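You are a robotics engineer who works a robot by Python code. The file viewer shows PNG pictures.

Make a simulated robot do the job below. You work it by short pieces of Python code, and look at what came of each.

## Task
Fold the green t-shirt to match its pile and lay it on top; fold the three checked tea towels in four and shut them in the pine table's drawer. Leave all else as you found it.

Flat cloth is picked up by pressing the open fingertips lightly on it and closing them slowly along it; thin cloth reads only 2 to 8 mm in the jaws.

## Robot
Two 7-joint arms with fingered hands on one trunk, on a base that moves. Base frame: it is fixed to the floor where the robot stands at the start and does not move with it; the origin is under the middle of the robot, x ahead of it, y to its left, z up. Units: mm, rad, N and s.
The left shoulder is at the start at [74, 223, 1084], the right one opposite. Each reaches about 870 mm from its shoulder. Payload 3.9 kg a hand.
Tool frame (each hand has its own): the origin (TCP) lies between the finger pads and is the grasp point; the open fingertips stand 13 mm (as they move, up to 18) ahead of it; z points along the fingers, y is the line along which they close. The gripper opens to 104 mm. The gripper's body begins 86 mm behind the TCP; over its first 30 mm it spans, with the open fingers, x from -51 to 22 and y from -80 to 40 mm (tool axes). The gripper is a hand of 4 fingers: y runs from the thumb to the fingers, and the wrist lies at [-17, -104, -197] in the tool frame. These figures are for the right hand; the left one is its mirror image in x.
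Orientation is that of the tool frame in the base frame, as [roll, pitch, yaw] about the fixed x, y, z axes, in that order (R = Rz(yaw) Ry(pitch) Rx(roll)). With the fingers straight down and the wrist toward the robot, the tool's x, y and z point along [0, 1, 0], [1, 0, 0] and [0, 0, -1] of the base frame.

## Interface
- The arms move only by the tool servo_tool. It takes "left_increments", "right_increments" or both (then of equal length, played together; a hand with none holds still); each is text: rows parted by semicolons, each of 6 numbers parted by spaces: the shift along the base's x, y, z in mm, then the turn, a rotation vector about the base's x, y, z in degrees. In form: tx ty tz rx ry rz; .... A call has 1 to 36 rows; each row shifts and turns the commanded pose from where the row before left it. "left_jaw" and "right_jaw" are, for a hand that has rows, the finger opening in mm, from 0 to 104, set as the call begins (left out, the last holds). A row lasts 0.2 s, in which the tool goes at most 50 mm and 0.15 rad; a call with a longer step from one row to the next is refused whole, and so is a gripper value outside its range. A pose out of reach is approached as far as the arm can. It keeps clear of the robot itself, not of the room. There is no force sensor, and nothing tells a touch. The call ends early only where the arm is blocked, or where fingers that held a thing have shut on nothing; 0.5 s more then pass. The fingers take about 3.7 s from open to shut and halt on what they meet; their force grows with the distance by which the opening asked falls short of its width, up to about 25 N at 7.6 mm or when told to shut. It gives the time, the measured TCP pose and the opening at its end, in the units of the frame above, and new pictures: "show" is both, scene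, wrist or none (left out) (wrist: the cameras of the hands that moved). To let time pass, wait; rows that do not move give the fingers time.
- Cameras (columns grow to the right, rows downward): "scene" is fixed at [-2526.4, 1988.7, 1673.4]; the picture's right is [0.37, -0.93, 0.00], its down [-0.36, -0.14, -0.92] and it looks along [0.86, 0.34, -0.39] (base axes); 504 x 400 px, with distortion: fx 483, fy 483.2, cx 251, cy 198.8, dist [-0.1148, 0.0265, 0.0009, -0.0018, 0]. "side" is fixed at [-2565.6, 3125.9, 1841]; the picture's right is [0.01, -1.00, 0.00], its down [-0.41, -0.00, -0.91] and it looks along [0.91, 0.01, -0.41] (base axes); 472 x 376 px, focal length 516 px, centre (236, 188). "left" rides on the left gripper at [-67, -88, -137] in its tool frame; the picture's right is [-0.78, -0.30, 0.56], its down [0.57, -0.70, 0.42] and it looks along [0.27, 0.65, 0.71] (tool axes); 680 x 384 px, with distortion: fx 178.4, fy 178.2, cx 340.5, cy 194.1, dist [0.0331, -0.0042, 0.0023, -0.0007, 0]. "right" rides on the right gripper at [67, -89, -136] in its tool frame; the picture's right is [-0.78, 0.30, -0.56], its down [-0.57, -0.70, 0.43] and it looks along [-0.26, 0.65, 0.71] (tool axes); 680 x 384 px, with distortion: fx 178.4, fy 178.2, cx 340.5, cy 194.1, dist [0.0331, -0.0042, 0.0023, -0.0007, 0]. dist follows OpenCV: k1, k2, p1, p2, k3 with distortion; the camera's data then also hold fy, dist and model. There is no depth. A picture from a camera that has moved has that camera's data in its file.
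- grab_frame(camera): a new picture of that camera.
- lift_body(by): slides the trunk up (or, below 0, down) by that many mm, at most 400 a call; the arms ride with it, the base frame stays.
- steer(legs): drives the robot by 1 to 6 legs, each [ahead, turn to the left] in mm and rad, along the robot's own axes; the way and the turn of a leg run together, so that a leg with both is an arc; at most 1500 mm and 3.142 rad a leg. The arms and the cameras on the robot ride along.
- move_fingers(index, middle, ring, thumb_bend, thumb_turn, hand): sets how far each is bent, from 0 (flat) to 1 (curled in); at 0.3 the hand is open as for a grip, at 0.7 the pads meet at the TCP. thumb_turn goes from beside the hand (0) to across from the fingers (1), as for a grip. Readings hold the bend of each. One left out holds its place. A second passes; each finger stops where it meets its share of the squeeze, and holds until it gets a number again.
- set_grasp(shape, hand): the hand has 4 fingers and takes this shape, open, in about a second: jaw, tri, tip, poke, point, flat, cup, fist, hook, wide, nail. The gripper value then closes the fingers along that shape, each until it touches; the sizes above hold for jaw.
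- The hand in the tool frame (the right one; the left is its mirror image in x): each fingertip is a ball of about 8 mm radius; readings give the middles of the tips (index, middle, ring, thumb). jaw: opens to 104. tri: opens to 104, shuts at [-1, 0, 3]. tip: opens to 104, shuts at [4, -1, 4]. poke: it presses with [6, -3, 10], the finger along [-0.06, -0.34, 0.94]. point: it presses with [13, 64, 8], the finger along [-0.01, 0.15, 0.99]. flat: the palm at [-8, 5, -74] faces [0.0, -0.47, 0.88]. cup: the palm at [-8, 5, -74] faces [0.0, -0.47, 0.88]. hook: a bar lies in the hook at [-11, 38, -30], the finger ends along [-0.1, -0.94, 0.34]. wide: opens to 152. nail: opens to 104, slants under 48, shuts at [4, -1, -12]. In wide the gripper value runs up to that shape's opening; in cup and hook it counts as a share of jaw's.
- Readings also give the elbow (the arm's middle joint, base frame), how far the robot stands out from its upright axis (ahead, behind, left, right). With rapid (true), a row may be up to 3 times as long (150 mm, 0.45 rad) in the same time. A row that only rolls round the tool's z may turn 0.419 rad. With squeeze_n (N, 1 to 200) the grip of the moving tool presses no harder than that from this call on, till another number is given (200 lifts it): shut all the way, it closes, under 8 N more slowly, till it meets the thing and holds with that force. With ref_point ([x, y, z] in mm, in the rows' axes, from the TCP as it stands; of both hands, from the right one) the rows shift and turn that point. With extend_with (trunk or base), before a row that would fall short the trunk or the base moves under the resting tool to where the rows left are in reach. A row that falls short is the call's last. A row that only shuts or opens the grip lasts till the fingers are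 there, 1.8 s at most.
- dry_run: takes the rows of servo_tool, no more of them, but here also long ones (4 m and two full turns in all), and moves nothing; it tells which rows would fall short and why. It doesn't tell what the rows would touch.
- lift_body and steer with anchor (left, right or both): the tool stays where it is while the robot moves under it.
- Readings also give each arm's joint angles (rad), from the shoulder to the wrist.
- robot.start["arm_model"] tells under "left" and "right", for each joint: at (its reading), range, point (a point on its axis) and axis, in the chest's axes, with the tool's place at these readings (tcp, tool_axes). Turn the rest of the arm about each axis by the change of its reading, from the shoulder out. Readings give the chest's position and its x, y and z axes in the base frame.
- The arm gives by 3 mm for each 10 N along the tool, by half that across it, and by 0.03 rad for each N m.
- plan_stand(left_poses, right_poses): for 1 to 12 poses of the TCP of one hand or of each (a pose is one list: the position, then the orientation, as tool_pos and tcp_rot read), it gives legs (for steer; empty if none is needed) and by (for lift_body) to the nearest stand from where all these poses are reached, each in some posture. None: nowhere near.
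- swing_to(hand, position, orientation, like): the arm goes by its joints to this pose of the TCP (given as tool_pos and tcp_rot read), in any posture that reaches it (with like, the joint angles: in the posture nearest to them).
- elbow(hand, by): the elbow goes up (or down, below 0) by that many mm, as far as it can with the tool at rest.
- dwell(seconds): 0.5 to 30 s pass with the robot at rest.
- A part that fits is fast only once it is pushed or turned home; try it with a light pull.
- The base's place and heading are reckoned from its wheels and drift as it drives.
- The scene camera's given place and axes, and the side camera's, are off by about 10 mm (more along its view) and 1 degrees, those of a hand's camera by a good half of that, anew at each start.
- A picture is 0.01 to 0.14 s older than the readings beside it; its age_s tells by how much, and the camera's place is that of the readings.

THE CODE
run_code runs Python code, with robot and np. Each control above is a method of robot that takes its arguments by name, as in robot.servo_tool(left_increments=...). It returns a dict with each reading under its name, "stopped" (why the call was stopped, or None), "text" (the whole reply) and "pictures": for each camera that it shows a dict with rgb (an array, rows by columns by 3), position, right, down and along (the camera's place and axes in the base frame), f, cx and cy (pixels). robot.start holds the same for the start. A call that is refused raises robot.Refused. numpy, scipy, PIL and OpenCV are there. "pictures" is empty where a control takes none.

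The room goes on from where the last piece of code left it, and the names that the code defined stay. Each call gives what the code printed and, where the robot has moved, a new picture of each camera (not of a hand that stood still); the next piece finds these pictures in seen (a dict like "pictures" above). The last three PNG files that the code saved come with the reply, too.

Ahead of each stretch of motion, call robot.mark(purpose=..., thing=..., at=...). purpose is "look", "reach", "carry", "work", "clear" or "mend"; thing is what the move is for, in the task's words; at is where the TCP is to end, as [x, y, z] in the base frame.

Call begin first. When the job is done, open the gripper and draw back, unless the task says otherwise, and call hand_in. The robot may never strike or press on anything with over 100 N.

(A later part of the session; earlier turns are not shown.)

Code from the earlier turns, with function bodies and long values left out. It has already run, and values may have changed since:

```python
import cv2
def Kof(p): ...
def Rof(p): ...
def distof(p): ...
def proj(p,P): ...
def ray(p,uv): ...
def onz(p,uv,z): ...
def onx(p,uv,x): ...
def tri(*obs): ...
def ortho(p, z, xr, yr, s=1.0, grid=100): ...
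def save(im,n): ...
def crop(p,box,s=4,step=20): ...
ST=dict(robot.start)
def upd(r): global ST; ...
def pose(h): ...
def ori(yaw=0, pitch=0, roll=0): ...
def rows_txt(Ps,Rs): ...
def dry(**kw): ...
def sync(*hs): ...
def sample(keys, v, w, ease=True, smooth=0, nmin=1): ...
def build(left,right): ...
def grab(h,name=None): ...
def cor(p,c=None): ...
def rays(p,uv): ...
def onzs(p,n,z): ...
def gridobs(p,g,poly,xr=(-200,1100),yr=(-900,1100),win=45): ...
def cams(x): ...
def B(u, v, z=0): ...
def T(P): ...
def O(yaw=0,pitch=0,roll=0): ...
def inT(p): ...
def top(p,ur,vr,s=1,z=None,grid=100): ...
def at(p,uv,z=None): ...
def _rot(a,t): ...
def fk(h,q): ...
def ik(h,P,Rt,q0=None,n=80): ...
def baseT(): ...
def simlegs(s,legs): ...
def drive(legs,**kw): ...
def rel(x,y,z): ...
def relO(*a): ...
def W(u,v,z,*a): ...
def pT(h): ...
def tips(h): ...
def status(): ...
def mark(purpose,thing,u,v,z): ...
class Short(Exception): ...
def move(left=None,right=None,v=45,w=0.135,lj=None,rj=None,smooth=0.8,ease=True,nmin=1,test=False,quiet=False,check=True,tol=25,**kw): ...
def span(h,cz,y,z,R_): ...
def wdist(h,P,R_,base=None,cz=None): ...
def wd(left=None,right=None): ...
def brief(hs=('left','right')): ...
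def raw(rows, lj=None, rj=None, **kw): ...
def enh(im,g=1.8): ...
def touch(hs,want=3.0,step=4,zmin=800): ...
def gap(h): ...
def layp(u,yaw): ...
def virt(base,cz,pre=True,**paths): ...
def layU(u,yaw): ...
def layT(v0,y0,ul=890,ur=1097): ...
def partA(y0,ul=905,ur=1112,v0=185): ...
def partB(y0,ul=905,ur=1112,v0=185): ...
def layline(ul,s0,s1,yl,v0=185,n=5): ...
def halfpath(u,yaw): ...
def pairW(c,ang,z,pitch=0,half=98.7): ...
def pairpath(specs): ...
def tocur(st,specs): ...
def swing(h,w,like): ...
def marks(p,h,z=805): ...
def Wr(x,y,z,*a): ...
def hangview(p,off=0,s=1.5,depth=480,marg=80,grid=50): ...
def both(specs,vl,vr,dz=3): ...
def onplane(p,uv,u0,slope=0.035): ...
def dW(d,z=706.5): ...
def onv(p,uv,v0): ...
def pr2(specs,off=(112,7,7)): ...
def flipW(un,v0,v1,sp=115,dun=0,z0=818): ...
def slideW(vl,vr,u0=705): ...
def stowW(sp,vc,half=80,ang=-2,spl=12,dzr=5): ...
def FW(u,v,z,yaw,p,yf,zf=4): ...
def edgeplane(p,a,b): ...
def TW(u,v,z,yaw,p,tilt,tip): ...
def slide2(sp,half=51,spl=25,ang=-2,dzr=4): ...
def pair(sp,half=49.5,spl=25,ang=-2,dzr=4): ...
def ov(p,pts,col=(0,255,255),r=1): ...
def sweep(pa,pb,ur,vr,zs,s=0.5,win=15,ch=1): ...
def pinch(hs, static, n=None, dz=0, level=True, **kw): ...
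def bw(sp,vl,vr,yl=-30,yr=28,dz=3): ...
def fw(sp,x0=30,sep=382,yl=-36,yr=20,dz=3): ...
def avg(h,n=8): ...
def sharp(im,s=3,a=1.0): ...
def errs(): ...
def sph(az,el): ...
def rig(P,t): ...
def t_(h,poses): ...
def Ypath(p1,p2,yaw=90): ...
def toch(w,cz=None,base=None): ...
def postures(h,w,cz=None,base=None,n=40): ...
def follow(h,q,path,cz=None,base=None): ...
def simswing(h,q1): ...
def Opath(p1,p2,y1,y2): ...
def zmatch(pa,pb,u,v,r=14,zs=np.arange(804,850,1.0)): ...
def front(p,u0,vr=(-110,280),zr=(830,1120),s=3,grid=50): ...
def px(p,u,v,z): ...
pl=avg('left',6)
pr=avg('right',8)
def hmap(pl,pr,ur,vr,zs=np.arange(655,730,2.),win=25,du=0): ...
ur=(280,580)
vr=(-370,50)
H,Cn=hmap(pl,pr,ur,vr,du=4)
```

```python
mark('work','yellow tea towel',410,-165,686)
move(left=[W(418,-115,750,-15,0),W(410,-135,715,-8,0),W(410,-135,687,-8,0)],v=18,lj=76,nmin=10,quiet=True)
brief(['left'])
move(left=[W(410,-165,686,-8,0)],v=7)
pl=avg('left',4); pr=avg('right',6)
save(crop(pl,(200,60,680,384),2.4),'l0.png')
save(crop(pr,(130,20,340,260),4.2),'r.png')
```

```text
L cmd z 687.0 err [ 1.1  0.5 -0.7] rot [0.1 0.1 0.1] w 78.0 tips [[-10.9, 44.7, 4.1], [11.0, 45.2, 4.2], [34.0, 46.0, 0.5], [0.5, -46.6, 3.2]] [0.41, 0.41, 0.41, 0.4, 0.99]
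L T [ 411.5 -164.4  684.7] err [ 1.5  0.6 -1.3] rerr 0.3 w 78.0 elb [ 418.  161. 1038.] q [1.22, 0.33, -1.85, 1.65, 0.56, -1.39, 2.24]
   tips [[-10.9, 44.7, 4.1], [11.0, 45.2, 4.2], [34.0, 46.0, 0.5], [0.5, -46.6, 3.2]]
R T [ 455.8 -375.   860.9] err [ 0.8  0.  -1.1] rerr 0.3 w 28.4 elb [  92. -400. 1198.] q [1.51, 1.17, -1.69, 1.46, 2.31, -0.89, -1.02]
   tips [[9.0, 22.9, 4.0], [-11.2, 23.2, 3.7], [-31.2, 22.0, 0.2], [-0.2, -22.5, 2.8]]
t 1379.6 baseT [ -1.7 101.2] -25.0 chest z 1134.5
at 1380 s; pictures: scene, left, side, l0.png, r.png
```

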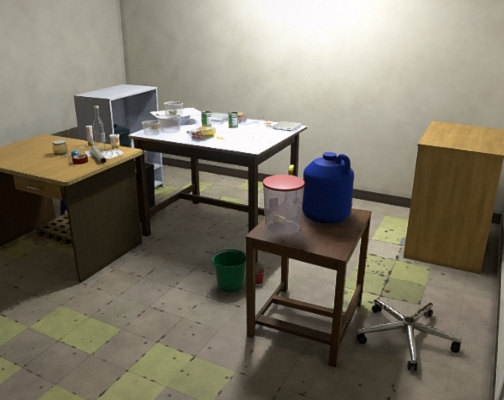

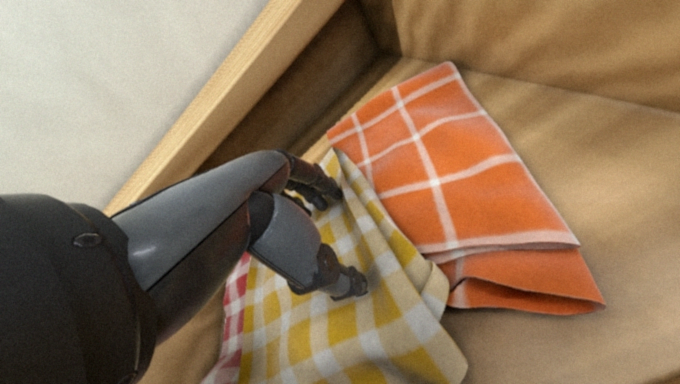

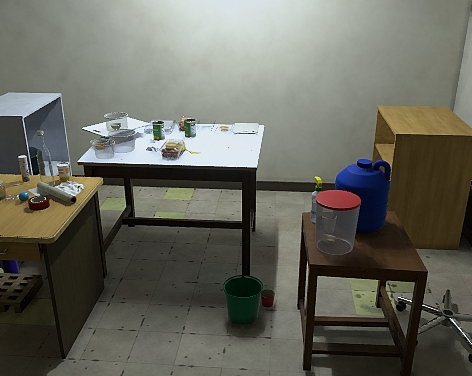

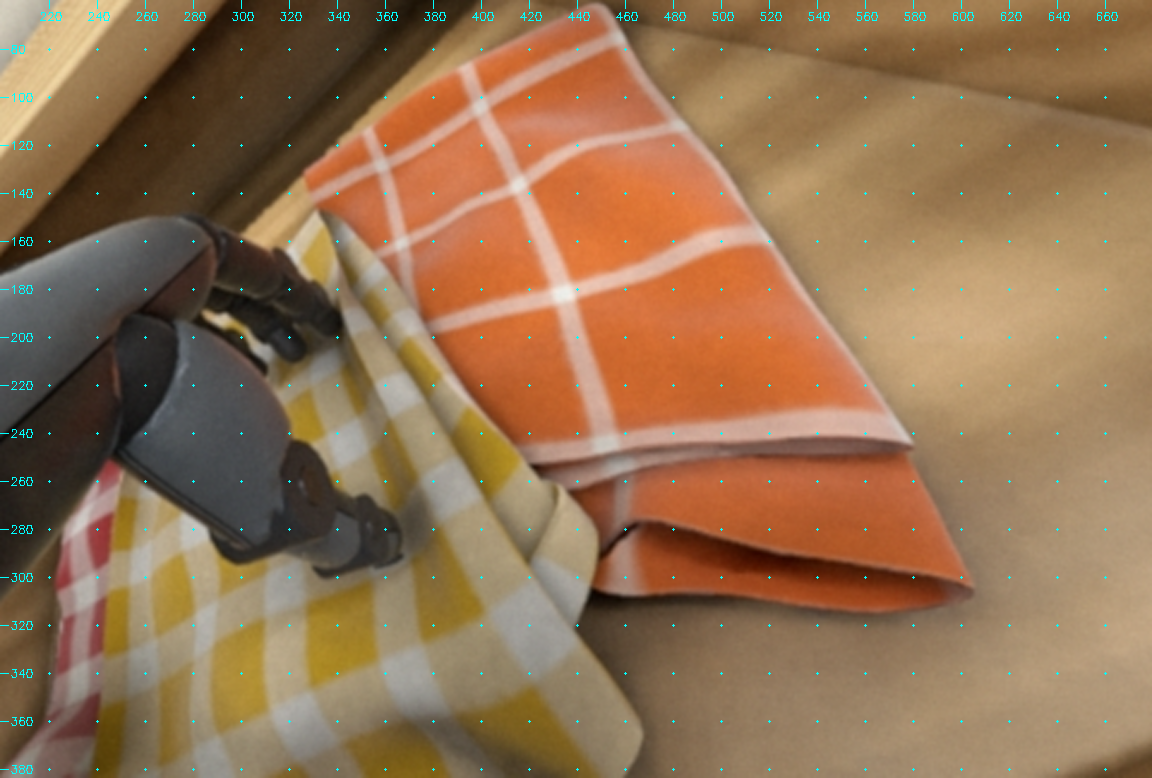

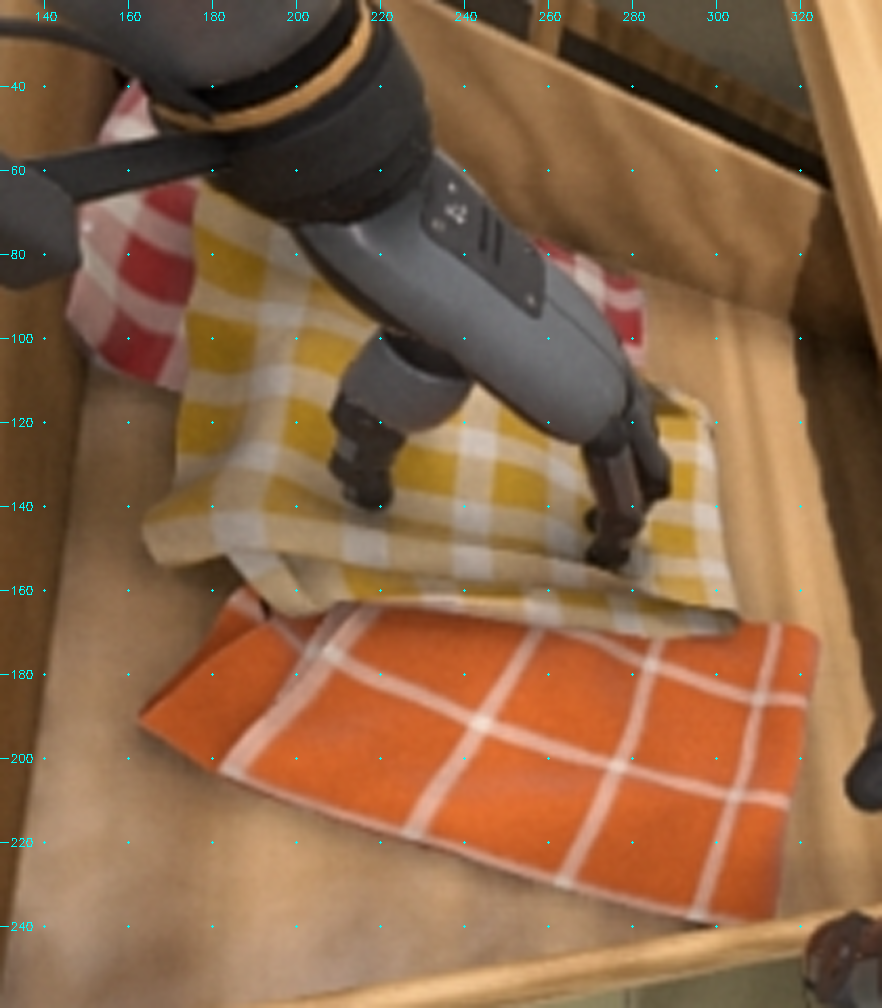

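```python
mark('work','yellow tea towel',410,-188,682)
raw({'left':[(0,0,-3.5),(0,0,0)]+[(0,-5.5,0)]*4})
brief(['left'])
pl=avg('left',4); pr=avg('right',6)
save(crop(pl,(200,60,680,384),2.4),'l0.png')
save(crop(pr,(130,20,340,260),4.2),'r.png')
```

```text
L cmd z 682.5 err [ 1.7  1.2 -1.1] rot [0.1 0.1 0.1] w 76.3 tips [[-10.9, 44.8, 4.2], [11.0, 45.2, 4.2], [34.0, 46.0, 0.5], [-0.2, -47.9, 3.3]] [0.41, 0.41, 0.41, 0.4, 0.99]
at 1381 s; pictures: scene, left, side, l0.png, r.png
```

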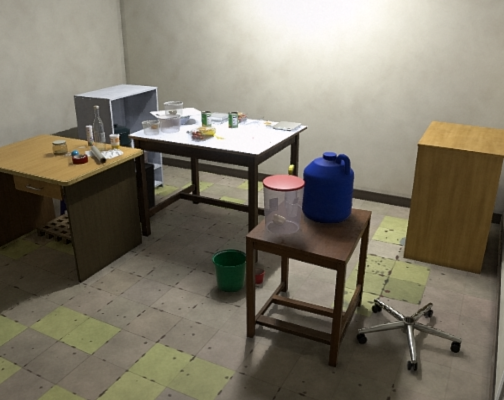

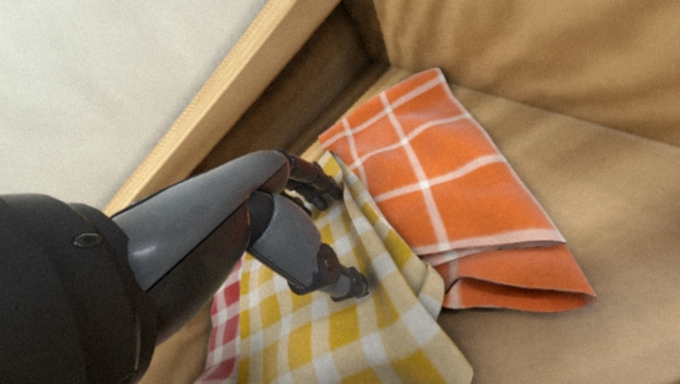

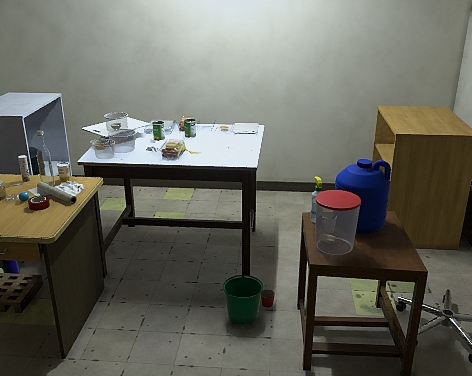

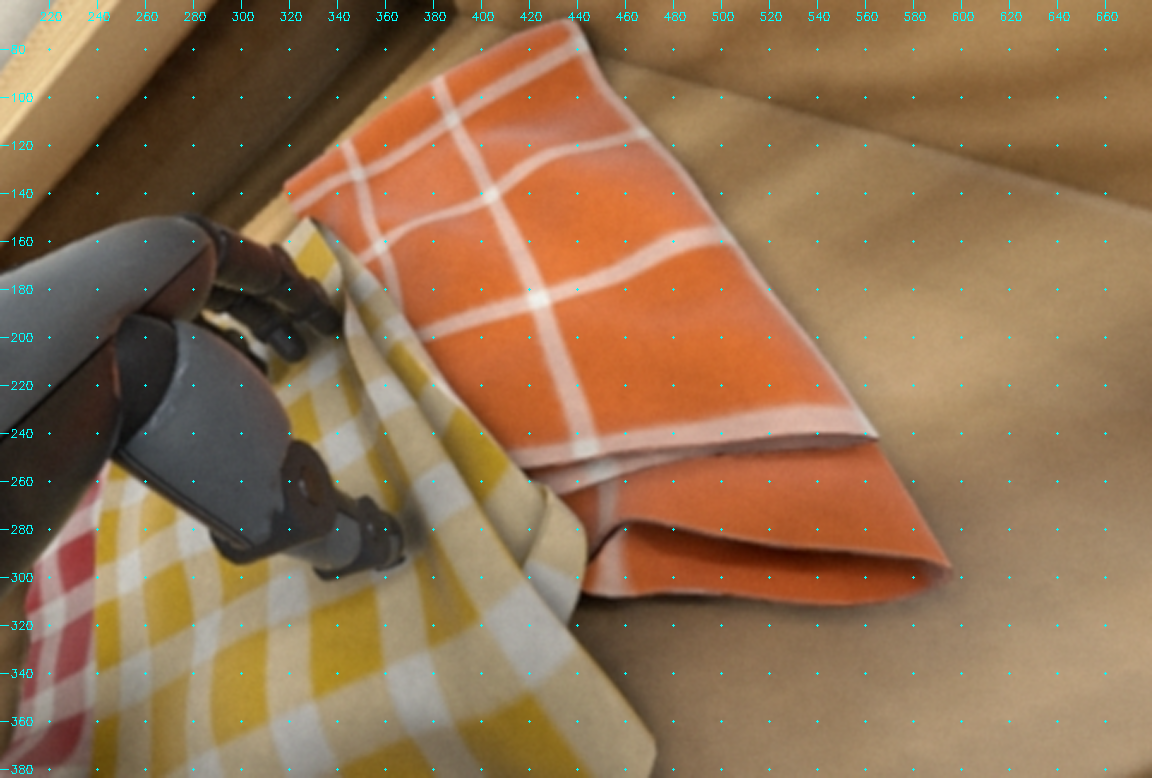

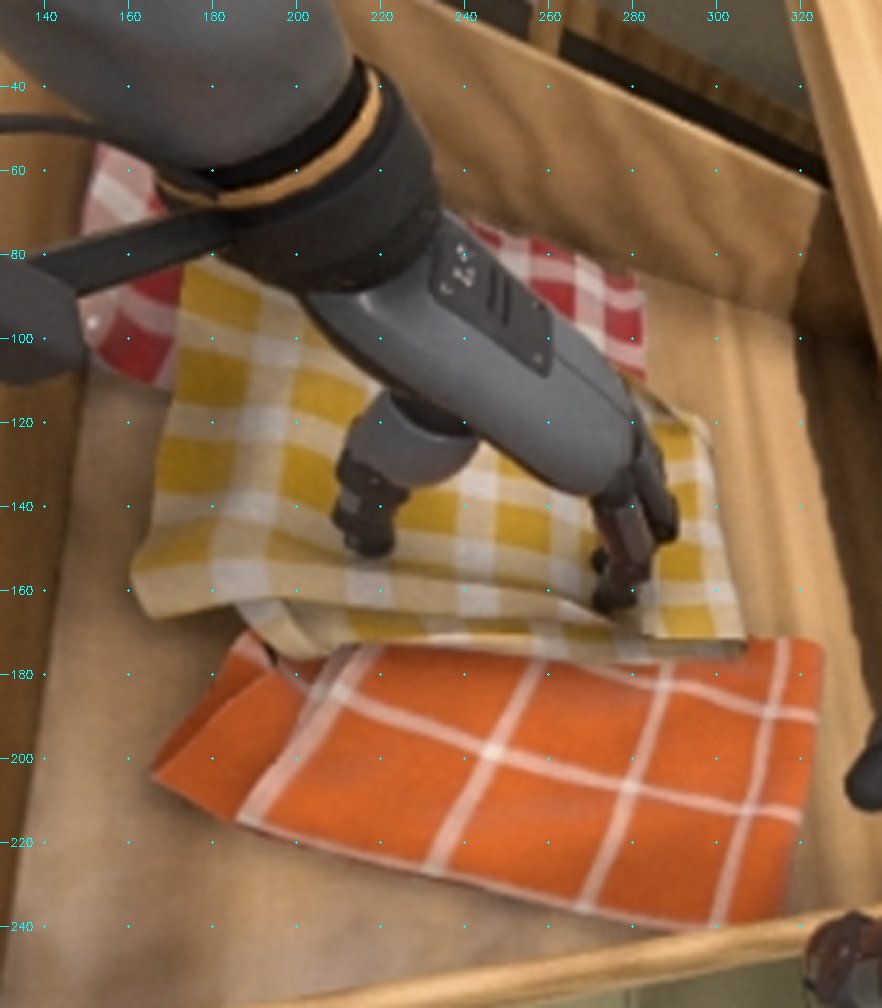

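```python
mark('clear','yellow tea towel',440,-60,820)
move(left=[W(410,-186,725,-8,0),W(425,-130,785,-22,0),W(445,-55,825,-38,0)],v=28,lj=40)
pl=avg('left',8); pr=avg('right',8)
save(crop(pl,(260,70,640,384),3),'l0.png')
save(crop(pr,(130,20,340,260),4.2),'r.png')
save(top(pl,(250,650),(-400,80),2,z=678,grid=50),'l.png')
H,Cn=hmap(pl,pr,ur,vr,du=4)
print('     ',' '.join('%4d'%v for v in range(30,-361,-20)))
for u in range(560,289,-20):
    print(u,' ',' '.join(('%4d'%H[ur[1]-u,vr[1]-v] if Cn[ur[1]-u,vr[1]-v]>.7 else '   .') for v in range(30,-361,-20)))
```

```text
L T [445.8 -53.7 824. ] err [ 0.8  1.3 -1. ] rerr 0.2 w 39.1 elb [ 450.  333. 1164.] q [1.4, 1.06, -1.87, 2.3, 0.44, -1.06, 1.76]
   tips [[-9.9, 26.7, 3.5], [11.5, 28.0, 4.8], [31.8, 28.3, 0.8], [-0.2, -28.1, 3.3]]
R T [ 455.9 -374.9  860.8] err [ 0.9  0.1 -1.2] rerr 0.3 w 28.4 elb [  94. -400. 1202.] q [1.5, 1.16, -1.7, 1.45, 2.31, -0.88, -1.03]
   tips [[9.0, 22.9, 4.0], [-11.2, 23.2, 3.7], [-31.2, 22.0, 0.2], [-0.2, -22.5, 2.8]]
t 1383.5 baseT [ -1.7 101.2] -25.0 chest z 1141.4
        30   10  -10  -30  -50  -70  -90 -110 -130 -150 -170 -190 -210 -230 -250 -270 -290 -310 -330 -350
560      .  729  655    .  665  669  669  669  669  665  665    .  685  683  683  687    .    .    .    .
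540      .    .    .    .    .    .  681  683  683  679  679  679    .  681  683    .  683  687    .    .
520      .    .    .    .  677  681  683  685  683  681  683  685  685    .  677  675  673    .    .  675
500      .    .  677  677  675  679  681  683  681  679  681  683  687    .  677  677  675  675  679  679
480      .  679  677  677    .    .  681  679  677  675  677  681    .    .    .    .  675  675  677  675
460      .  681  677  679    .    .  683  679  677  675  675  677    .    .  673    .  673  673    .    .
440    673  675  675    .    .  689  687  685  681  679  679  679    .    .  673    .  671    .    .    .
420    673  673  675    .    .  687  687  685  681  679  679  711    .    .  671  671  671    .    .  663
400      .  675  675    .    .  685  683  681  677  677  677  681    .    .  671  671  671  671    .    .
380      .  693    .    .    .  685  683  681  679  677  677  709  689  683  673  673  673  675    .    .
360      .    .    .    .    .  685  687  689  689  685  681  685  689  687  673  673  669    .    .    .
340      .    .    .    .  693  687  689  689  689  689  685  689  693    .  677  675    .  671    .  677
320      .    .    .    .    .  687  687  685  679  679  709  683  685    .    .    .    .    .    .    .
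300      .    .    .  715  685  717  717  679  679  677  675  709    .    .  673  673    .    .    .    .
at 1383 s; pictures: scene, left, side, l0.png, r.png, l.png
```

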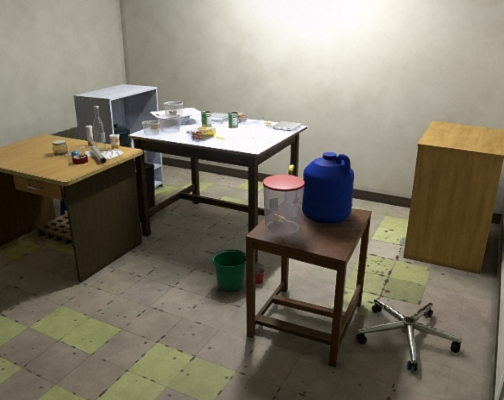

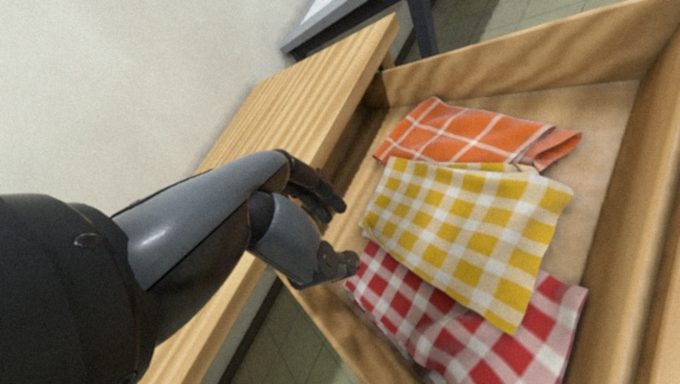

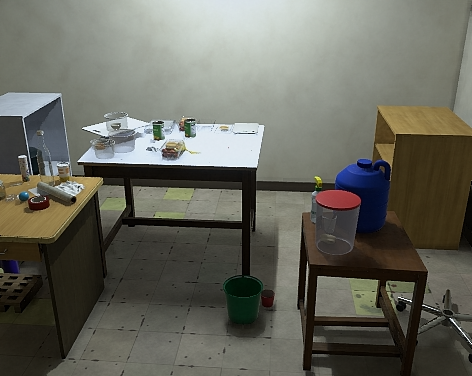

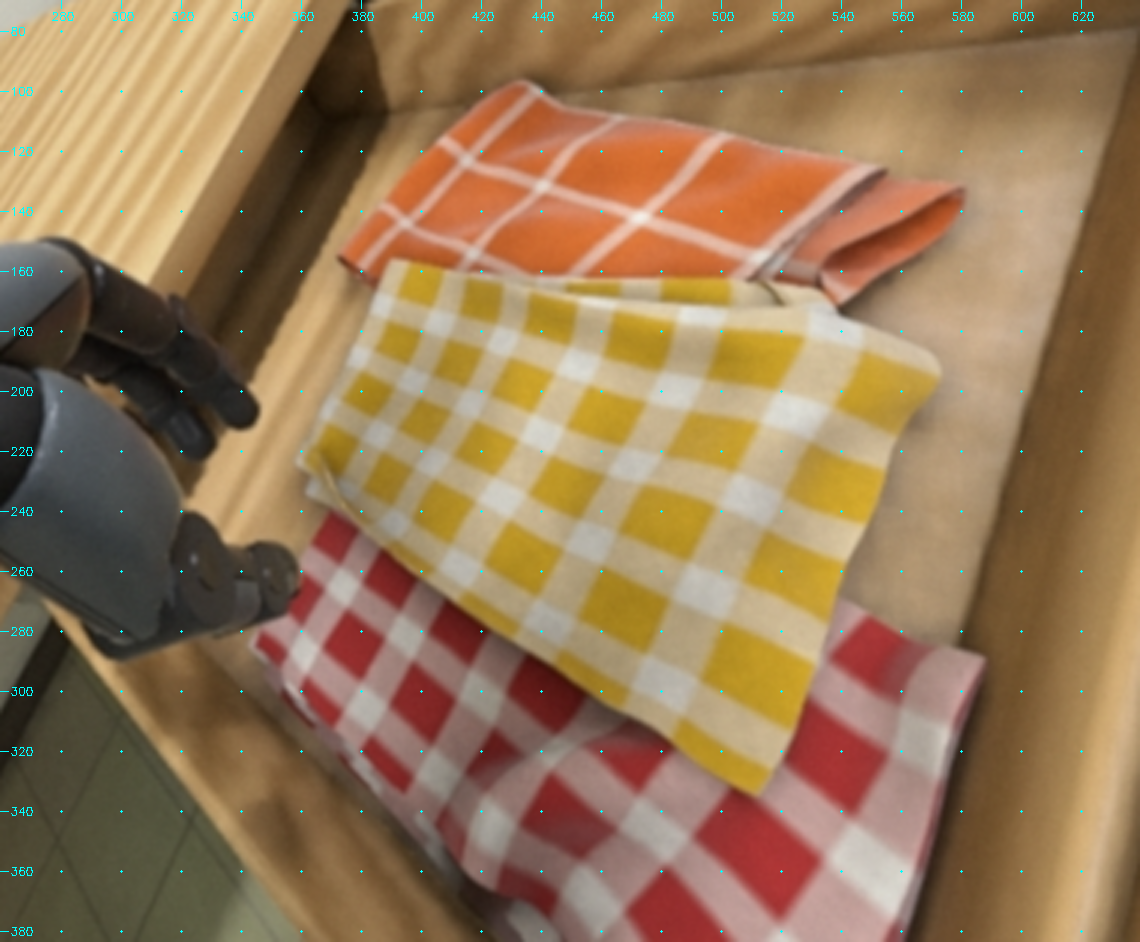

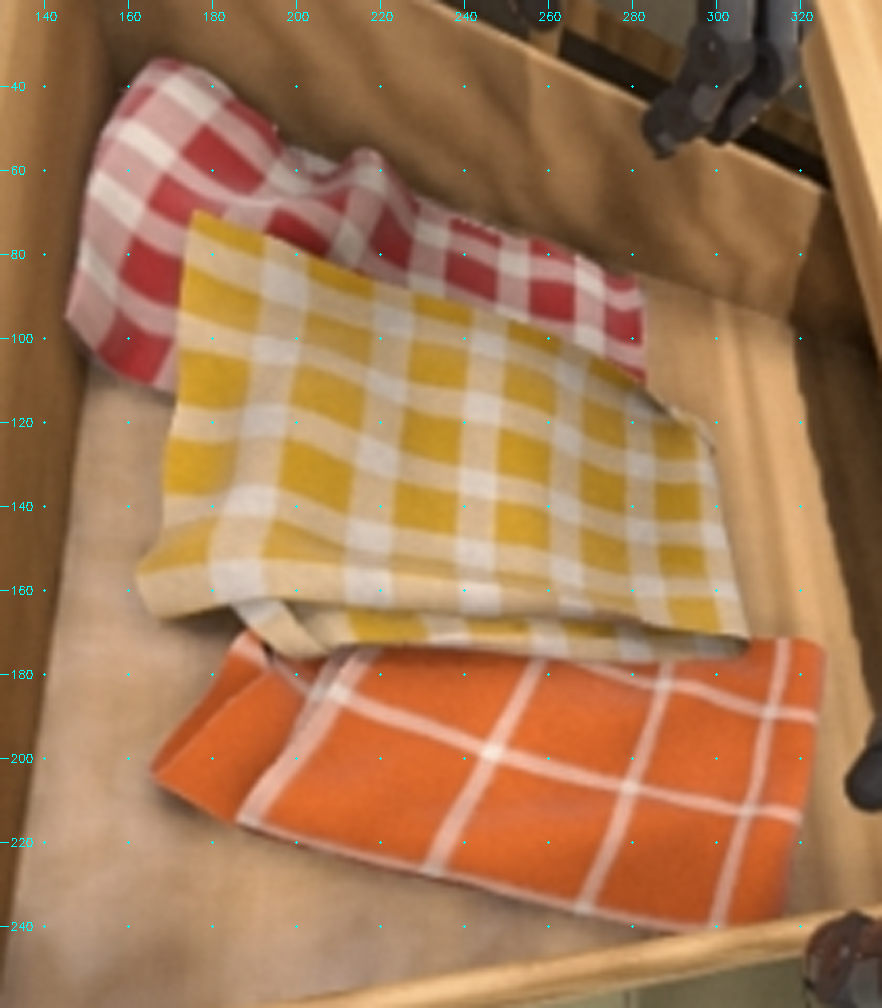

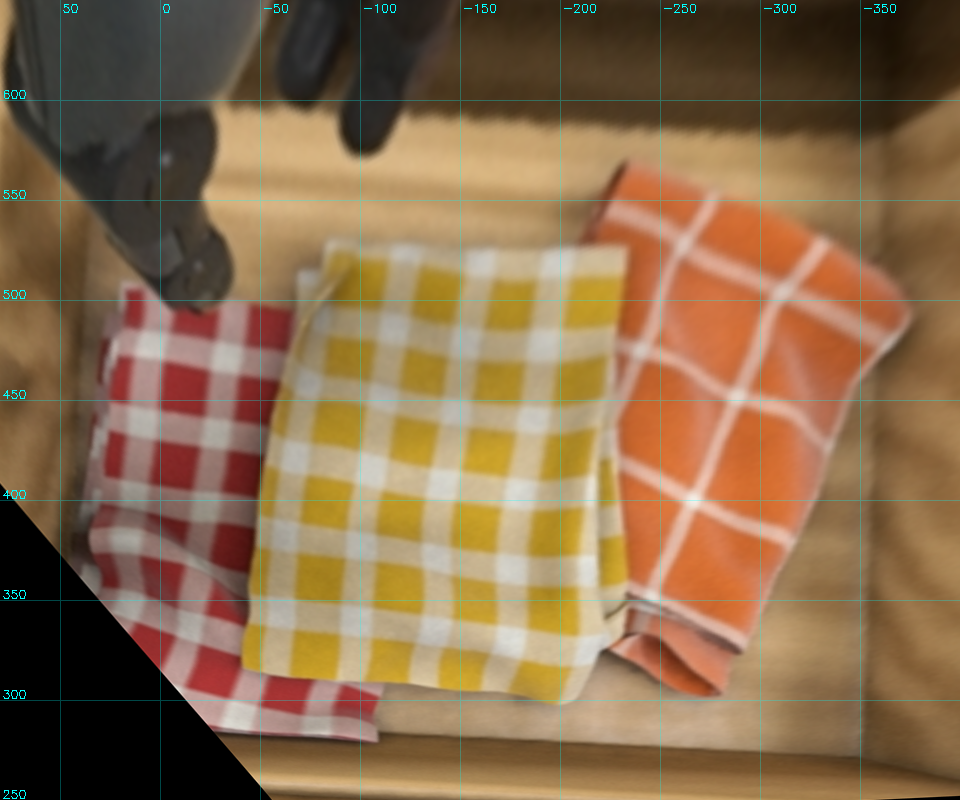

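```python
save(crop(pr,(0,0,340,384),2.6),'r.png')
save(top(pr,(150,400),(-420,80),2,z=775,grid=50),'t.png')
print('handle grasp'); 
move(right=[W(330,-330,880,35,15),W(200,-230,820,10,35),W(195,-149,742,-2,50),dW(338,706),dW(170,706),dW(0,706)],test=True)
for y0,p0 in [(40,40),(30,45),(20,45)]:
    print('push',y0,p0)
    move(right=[W(330,-345,880,45,10),W(215,-300,830,y0,p0-10),W(210,-275,745,y0,p0),W(240,-255,730,y0,p0),W(400,-261,730,y0-8,p0+5),W(578,-267,730,y0-15,p0+12)],test=True)
print(ST.get('stands out'),[k for k in ST.keys()])
```

```text
handle grasp
21 rows: every row is in reach
push 40 40
18 rows: every row is in reach
push 30 45
19 rows: every row is in reach
push 20 45
20 rows: every row is in reach
[680.0, 240.0, 480.0, 490.0] ['stopped', 'text', 'clock', 'left_tool_pos', 'left_tcp_rot', 'left_width', 'left_shape', 'left_bend', 'left_fingertips', 'left_joint angles', 'left_elbow', 'right_tool_pos', 'right_tcp_rot', 'right_width', 'right_shape', 'right_bend', 'right_fingertips', 'right_joint angles', 'right_elbow', 'trunk travel left (down, up)', 'robot x, y, heading', 'stands out', 'chest position', 'chest axes', 'pictures', 'arm_model', "left joints allow a turn about the tool's z of", "right joints allow a turn about the tool's z of", 'left hand out of reach, approached as far as the arm can', 'right hand out of reach, approached as far as the arm can', 'stopped in row 8 (left hand)']
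at 1383 s; pictures: scene, side, r.png, t.png
```

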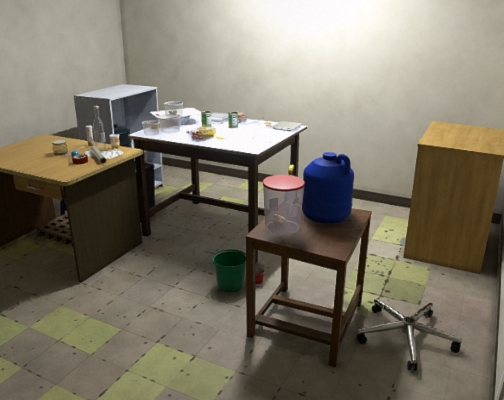

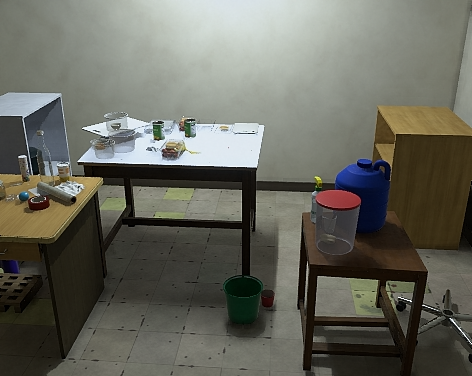

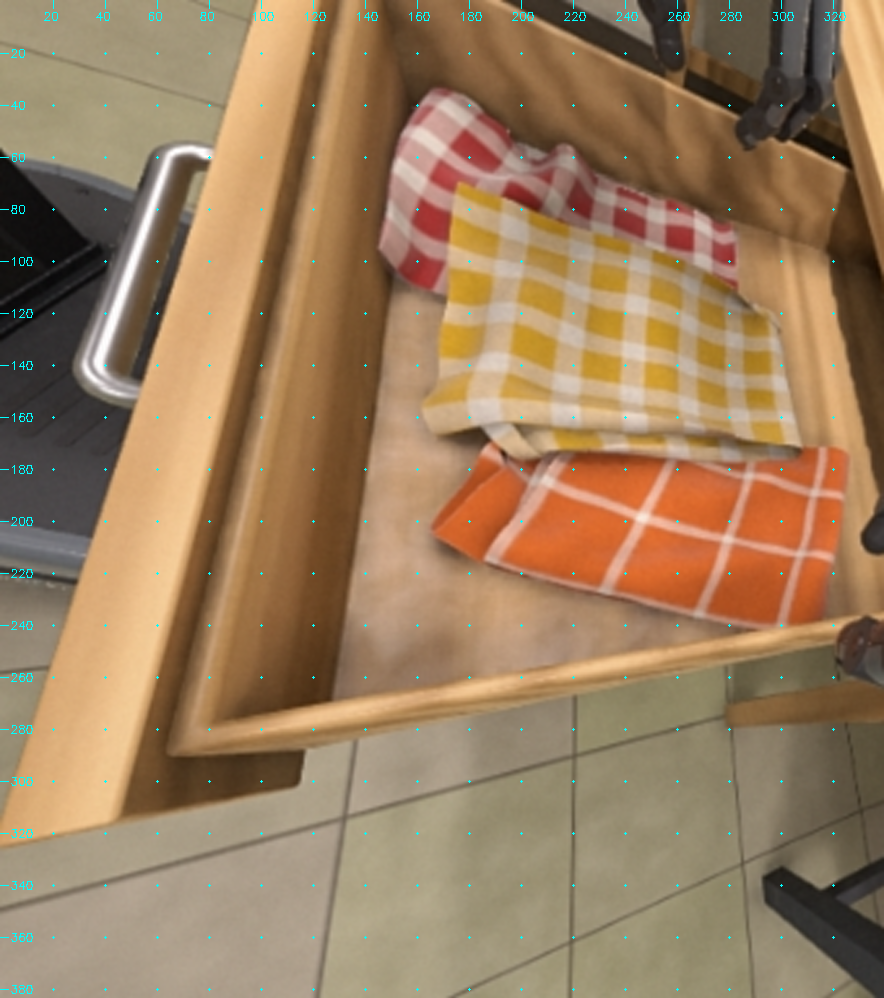

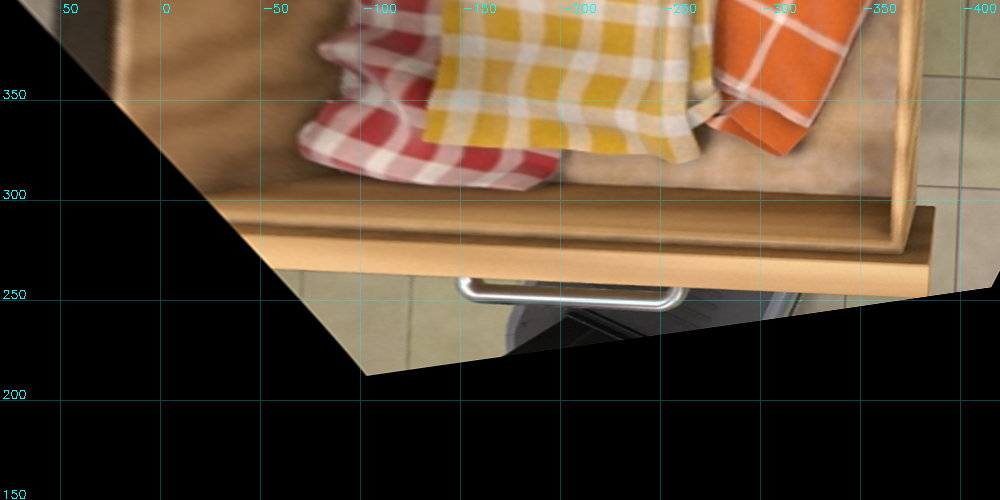

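```python
mark('reach',"pine table's drawer",222,-266,712)
L=[W(440,-20,870,-42,0),W(410,70,915,-48,0),W(395,130,935,-52,0)]
R=[W(330,-345,880,45,10),W(205,-300,832,32,35),W(194,-282,750,28,48),W(220,-268,712,26,48)]
if move(left=L,right=R,test=True):
    move(left=L,right=R,v=36,rj=0,lj=50)
    pl=avg('left',8); pr=avg('right',4)
    save(crop(pl,(280,60,560,340),4),'l0.png')
    save(top(pl,(150,650),(-420,100),1.8,z=678,grid=50),'l.png')
    for k,t in zip('imrt',tips('right')): print(k,np.round(t))
```

```text
11 rows: left hand would fall short: row 7, 8, 9, 10 (row 7: the arm would meet the robot's body; short by 22.0 mm and 0.017 rad; another posture of the arm reaches the last pose; with extend_with the robot looks for a place from which the rows are in reach)
at 1383 s; pictures: scene, side
```

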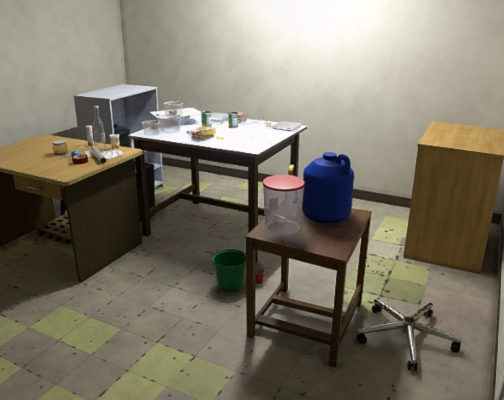

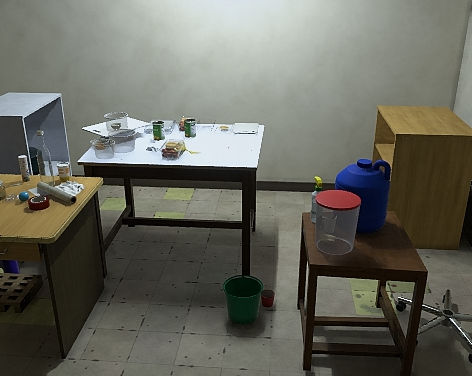

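```python
for L in ([W(455,-25,870,-42,0),W(480,30,905,-48,3),W(490,60,915,-52,5)],[W(455,-35,870,-42,0),W(480,-10,900,-46,3),W(500,10,905,-50,5)]):
    if move(left=L,right=R,test=True):
        move(left=L,right=R,v=36,rj=0,lj=50)
        pl=avg('left',8); pr=avg('right',4)
        save(crop(pl,(320,60,640,340),3.6),'l0.png')
        save(top(pl,(150,650),(-420,100),1.8,z=678,grid=50),'l.png')
        for k,t in zip('imrt',tips('right')): print(k,np.round(t))
        break
```

```text
11 rows: every row is in reach
L T [491.2  60.8 914.6] err [ 1.2  0.8 -0.4] rerr 0.1 w 48.1 elb [ 346.  470. 1256.] q [1.93, 1.69, -2.39, 2.51, 0.48, -0.52, 1.3]
   tips [[-9.7, 33.0, 4.4], [10.7, 33.3, 4.3], [31.8, 31.9, 0.7], [-0.2, -33.9, 3.1]]
R T [ 221.3 -267.   710.9] err [ 1.3  1.  -1.1] rerr 0.2 w 0.0 elb [-209. -169.  910.] q [-0.57, 0.4, 0.2, 1.88, 2.05, -1.11, -1.72]
   tips [[7.0, 5.0, 4.6], [-11.0, 2.8, 3.2], [-30.2, 4.5, -0.1], [-0.6, -6.2, 1.7]]
t 1388.0 baseT [ -1.7 101.2] -25.0 chest z 1142.2
i [ 224. -258.  712.]
m [ 230. -275.  711.]
r [ 237. -293.  714.]
t [ 219. -269.  705.]
at 1388 s; pictures: scene, right, left, side, l0.png, l.png
```

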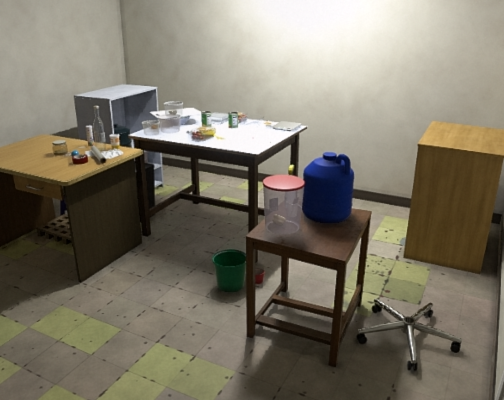

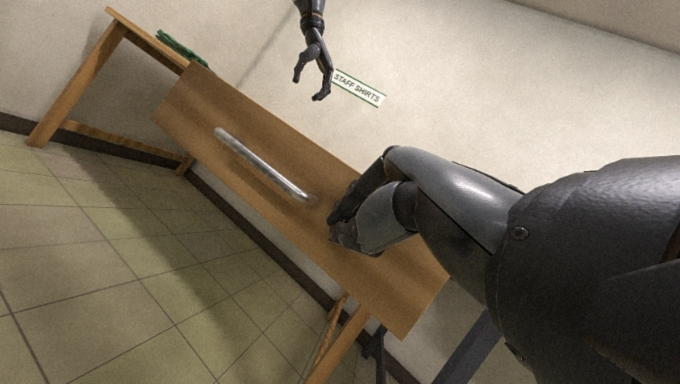

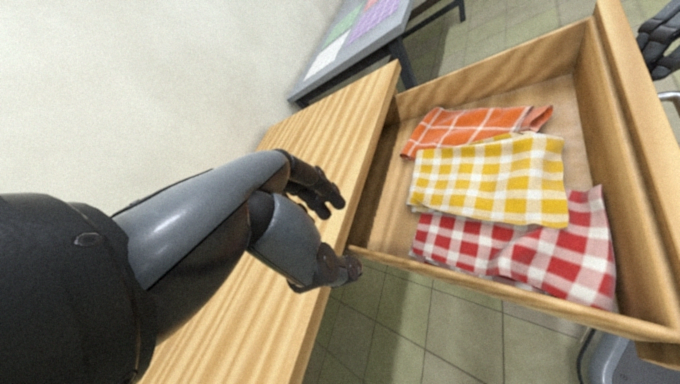

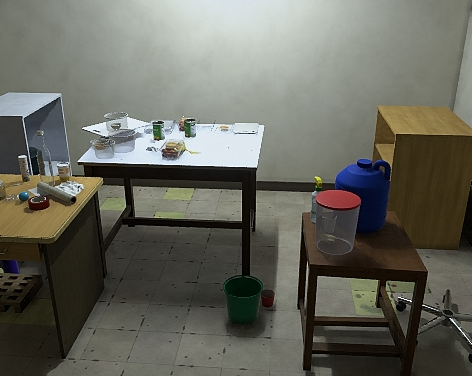

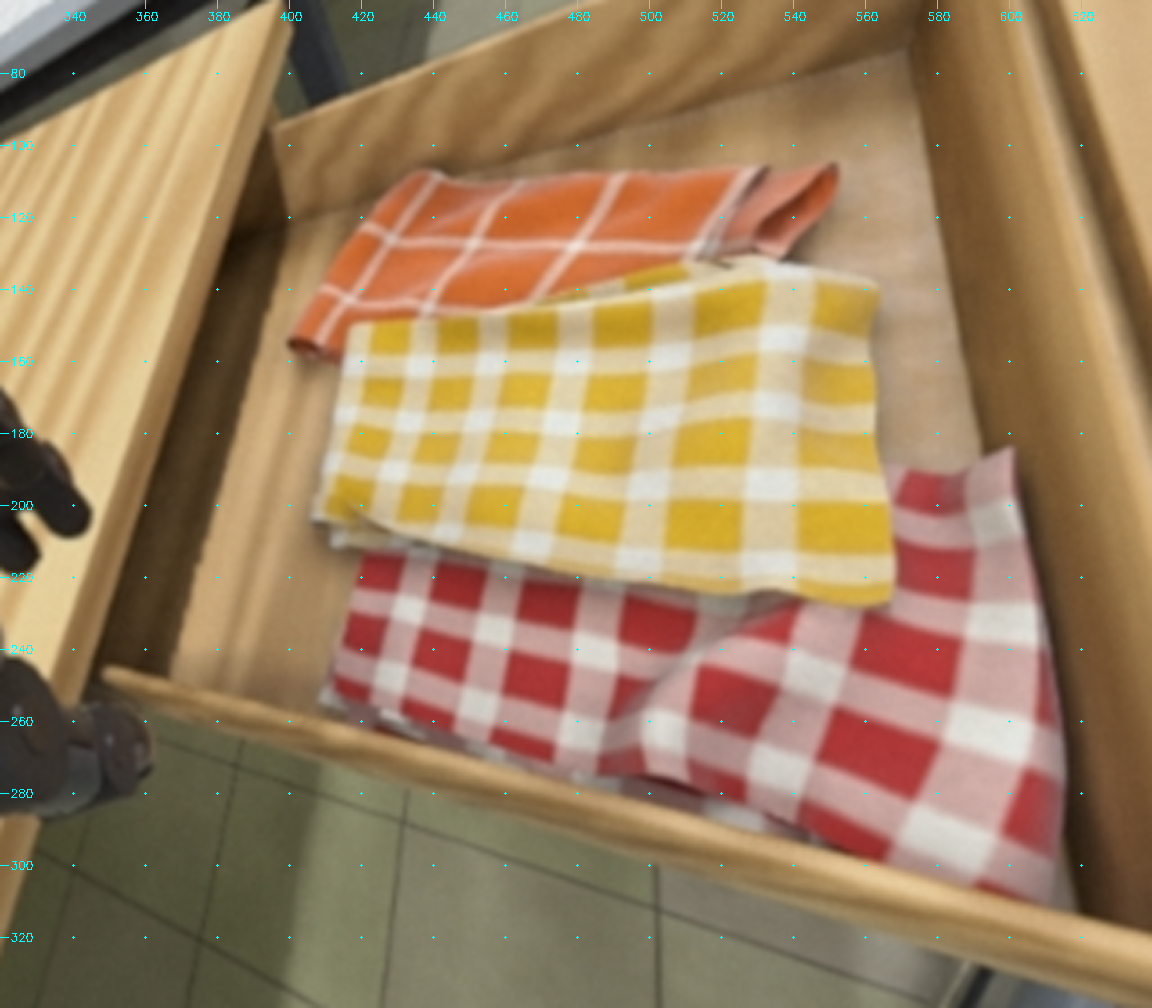

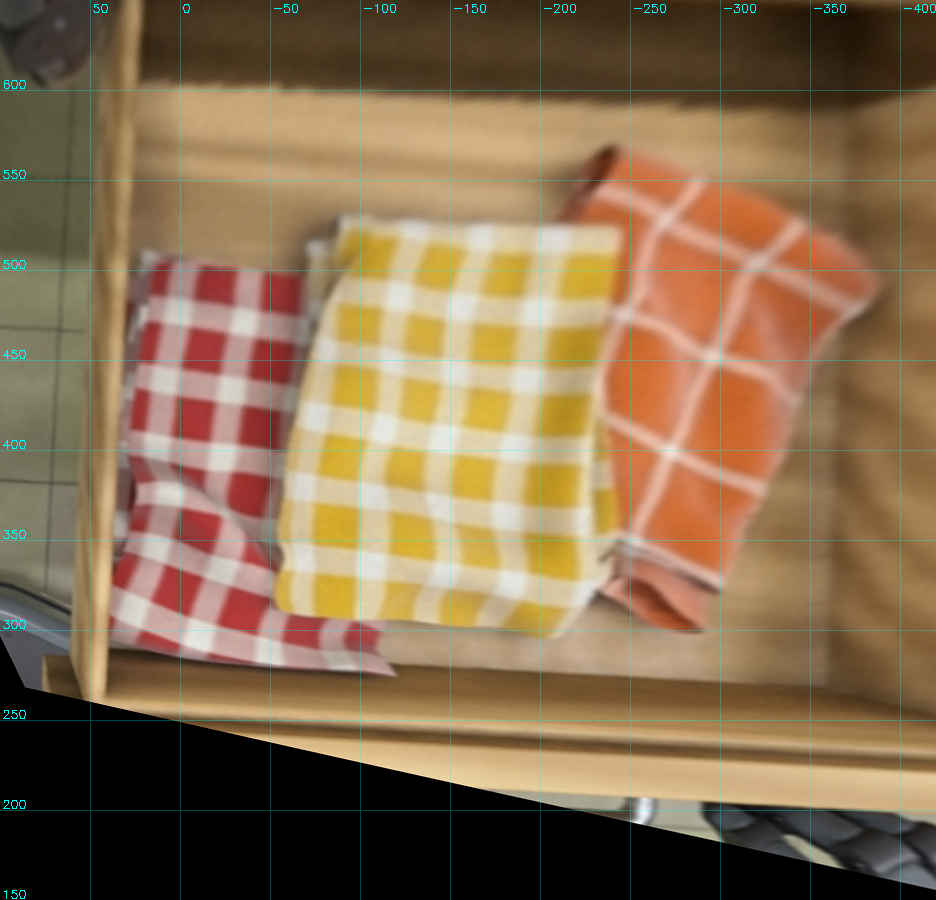

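```python
mark('work',"pine table's drawer",578,-283,705)
R=[W(260,-272,711,22,48),W(400,-277,708,10,52),W(556,-282,705,0,55)]
if move(right=R,test=True):
    move(right=R,v=19,tol=12)
    pl=avg('left',4); pr=avg('right',4)
    save(crop(pl,(280,0,600,384),2.8),'l0.png')
    save(crop(pr,(0,0,680,384),1.8),'r.png')
    for k,t in zip('imrt',tips('right')): print(k,np.round(t))
```

```text
9 rows: every row is in reach
L T [490.7  60.8 914.8] err [ 0.7  0.8 -0.2] rerr 0.1 w 48.1 elb [ 346.  470. 1255.] q [1.93, 1.7, -2.39, 2.51, 0.49, -0.52, 1.3]
   tips [[-9.7, 33.0, 4.4], [10.7, 33.3, 4.3], [31.8, 31.9, 0.7], [-0.2, -33.9, 3.1]]
R T [ 554.9 -281.8  704.4] err [-1.1  0.2 -0.6] rerr 0.1 w 0.0 elb [  28. -184.  862.] q [0.17, 0.09, -0.0, 1.28, 2.02, -0.44, -1.95]
   tips [[7.1, 3.6, 4.0], [-10.8, 0.8, 3.2], [-30.2, 4.5, -0.1], [-0.1, -7.0, 3.2]]
t 1392.5 baseT [ -1.7 101.2] -25.0 chest z 1141.2
i [ 560. -275.  705.]
m [ 558. -293.  703.]
r [ 557. -312.  708.]
t [ 554. -282.  697.]
at 1393 s; pictures: scene, right, side, l0.png, r.png
```

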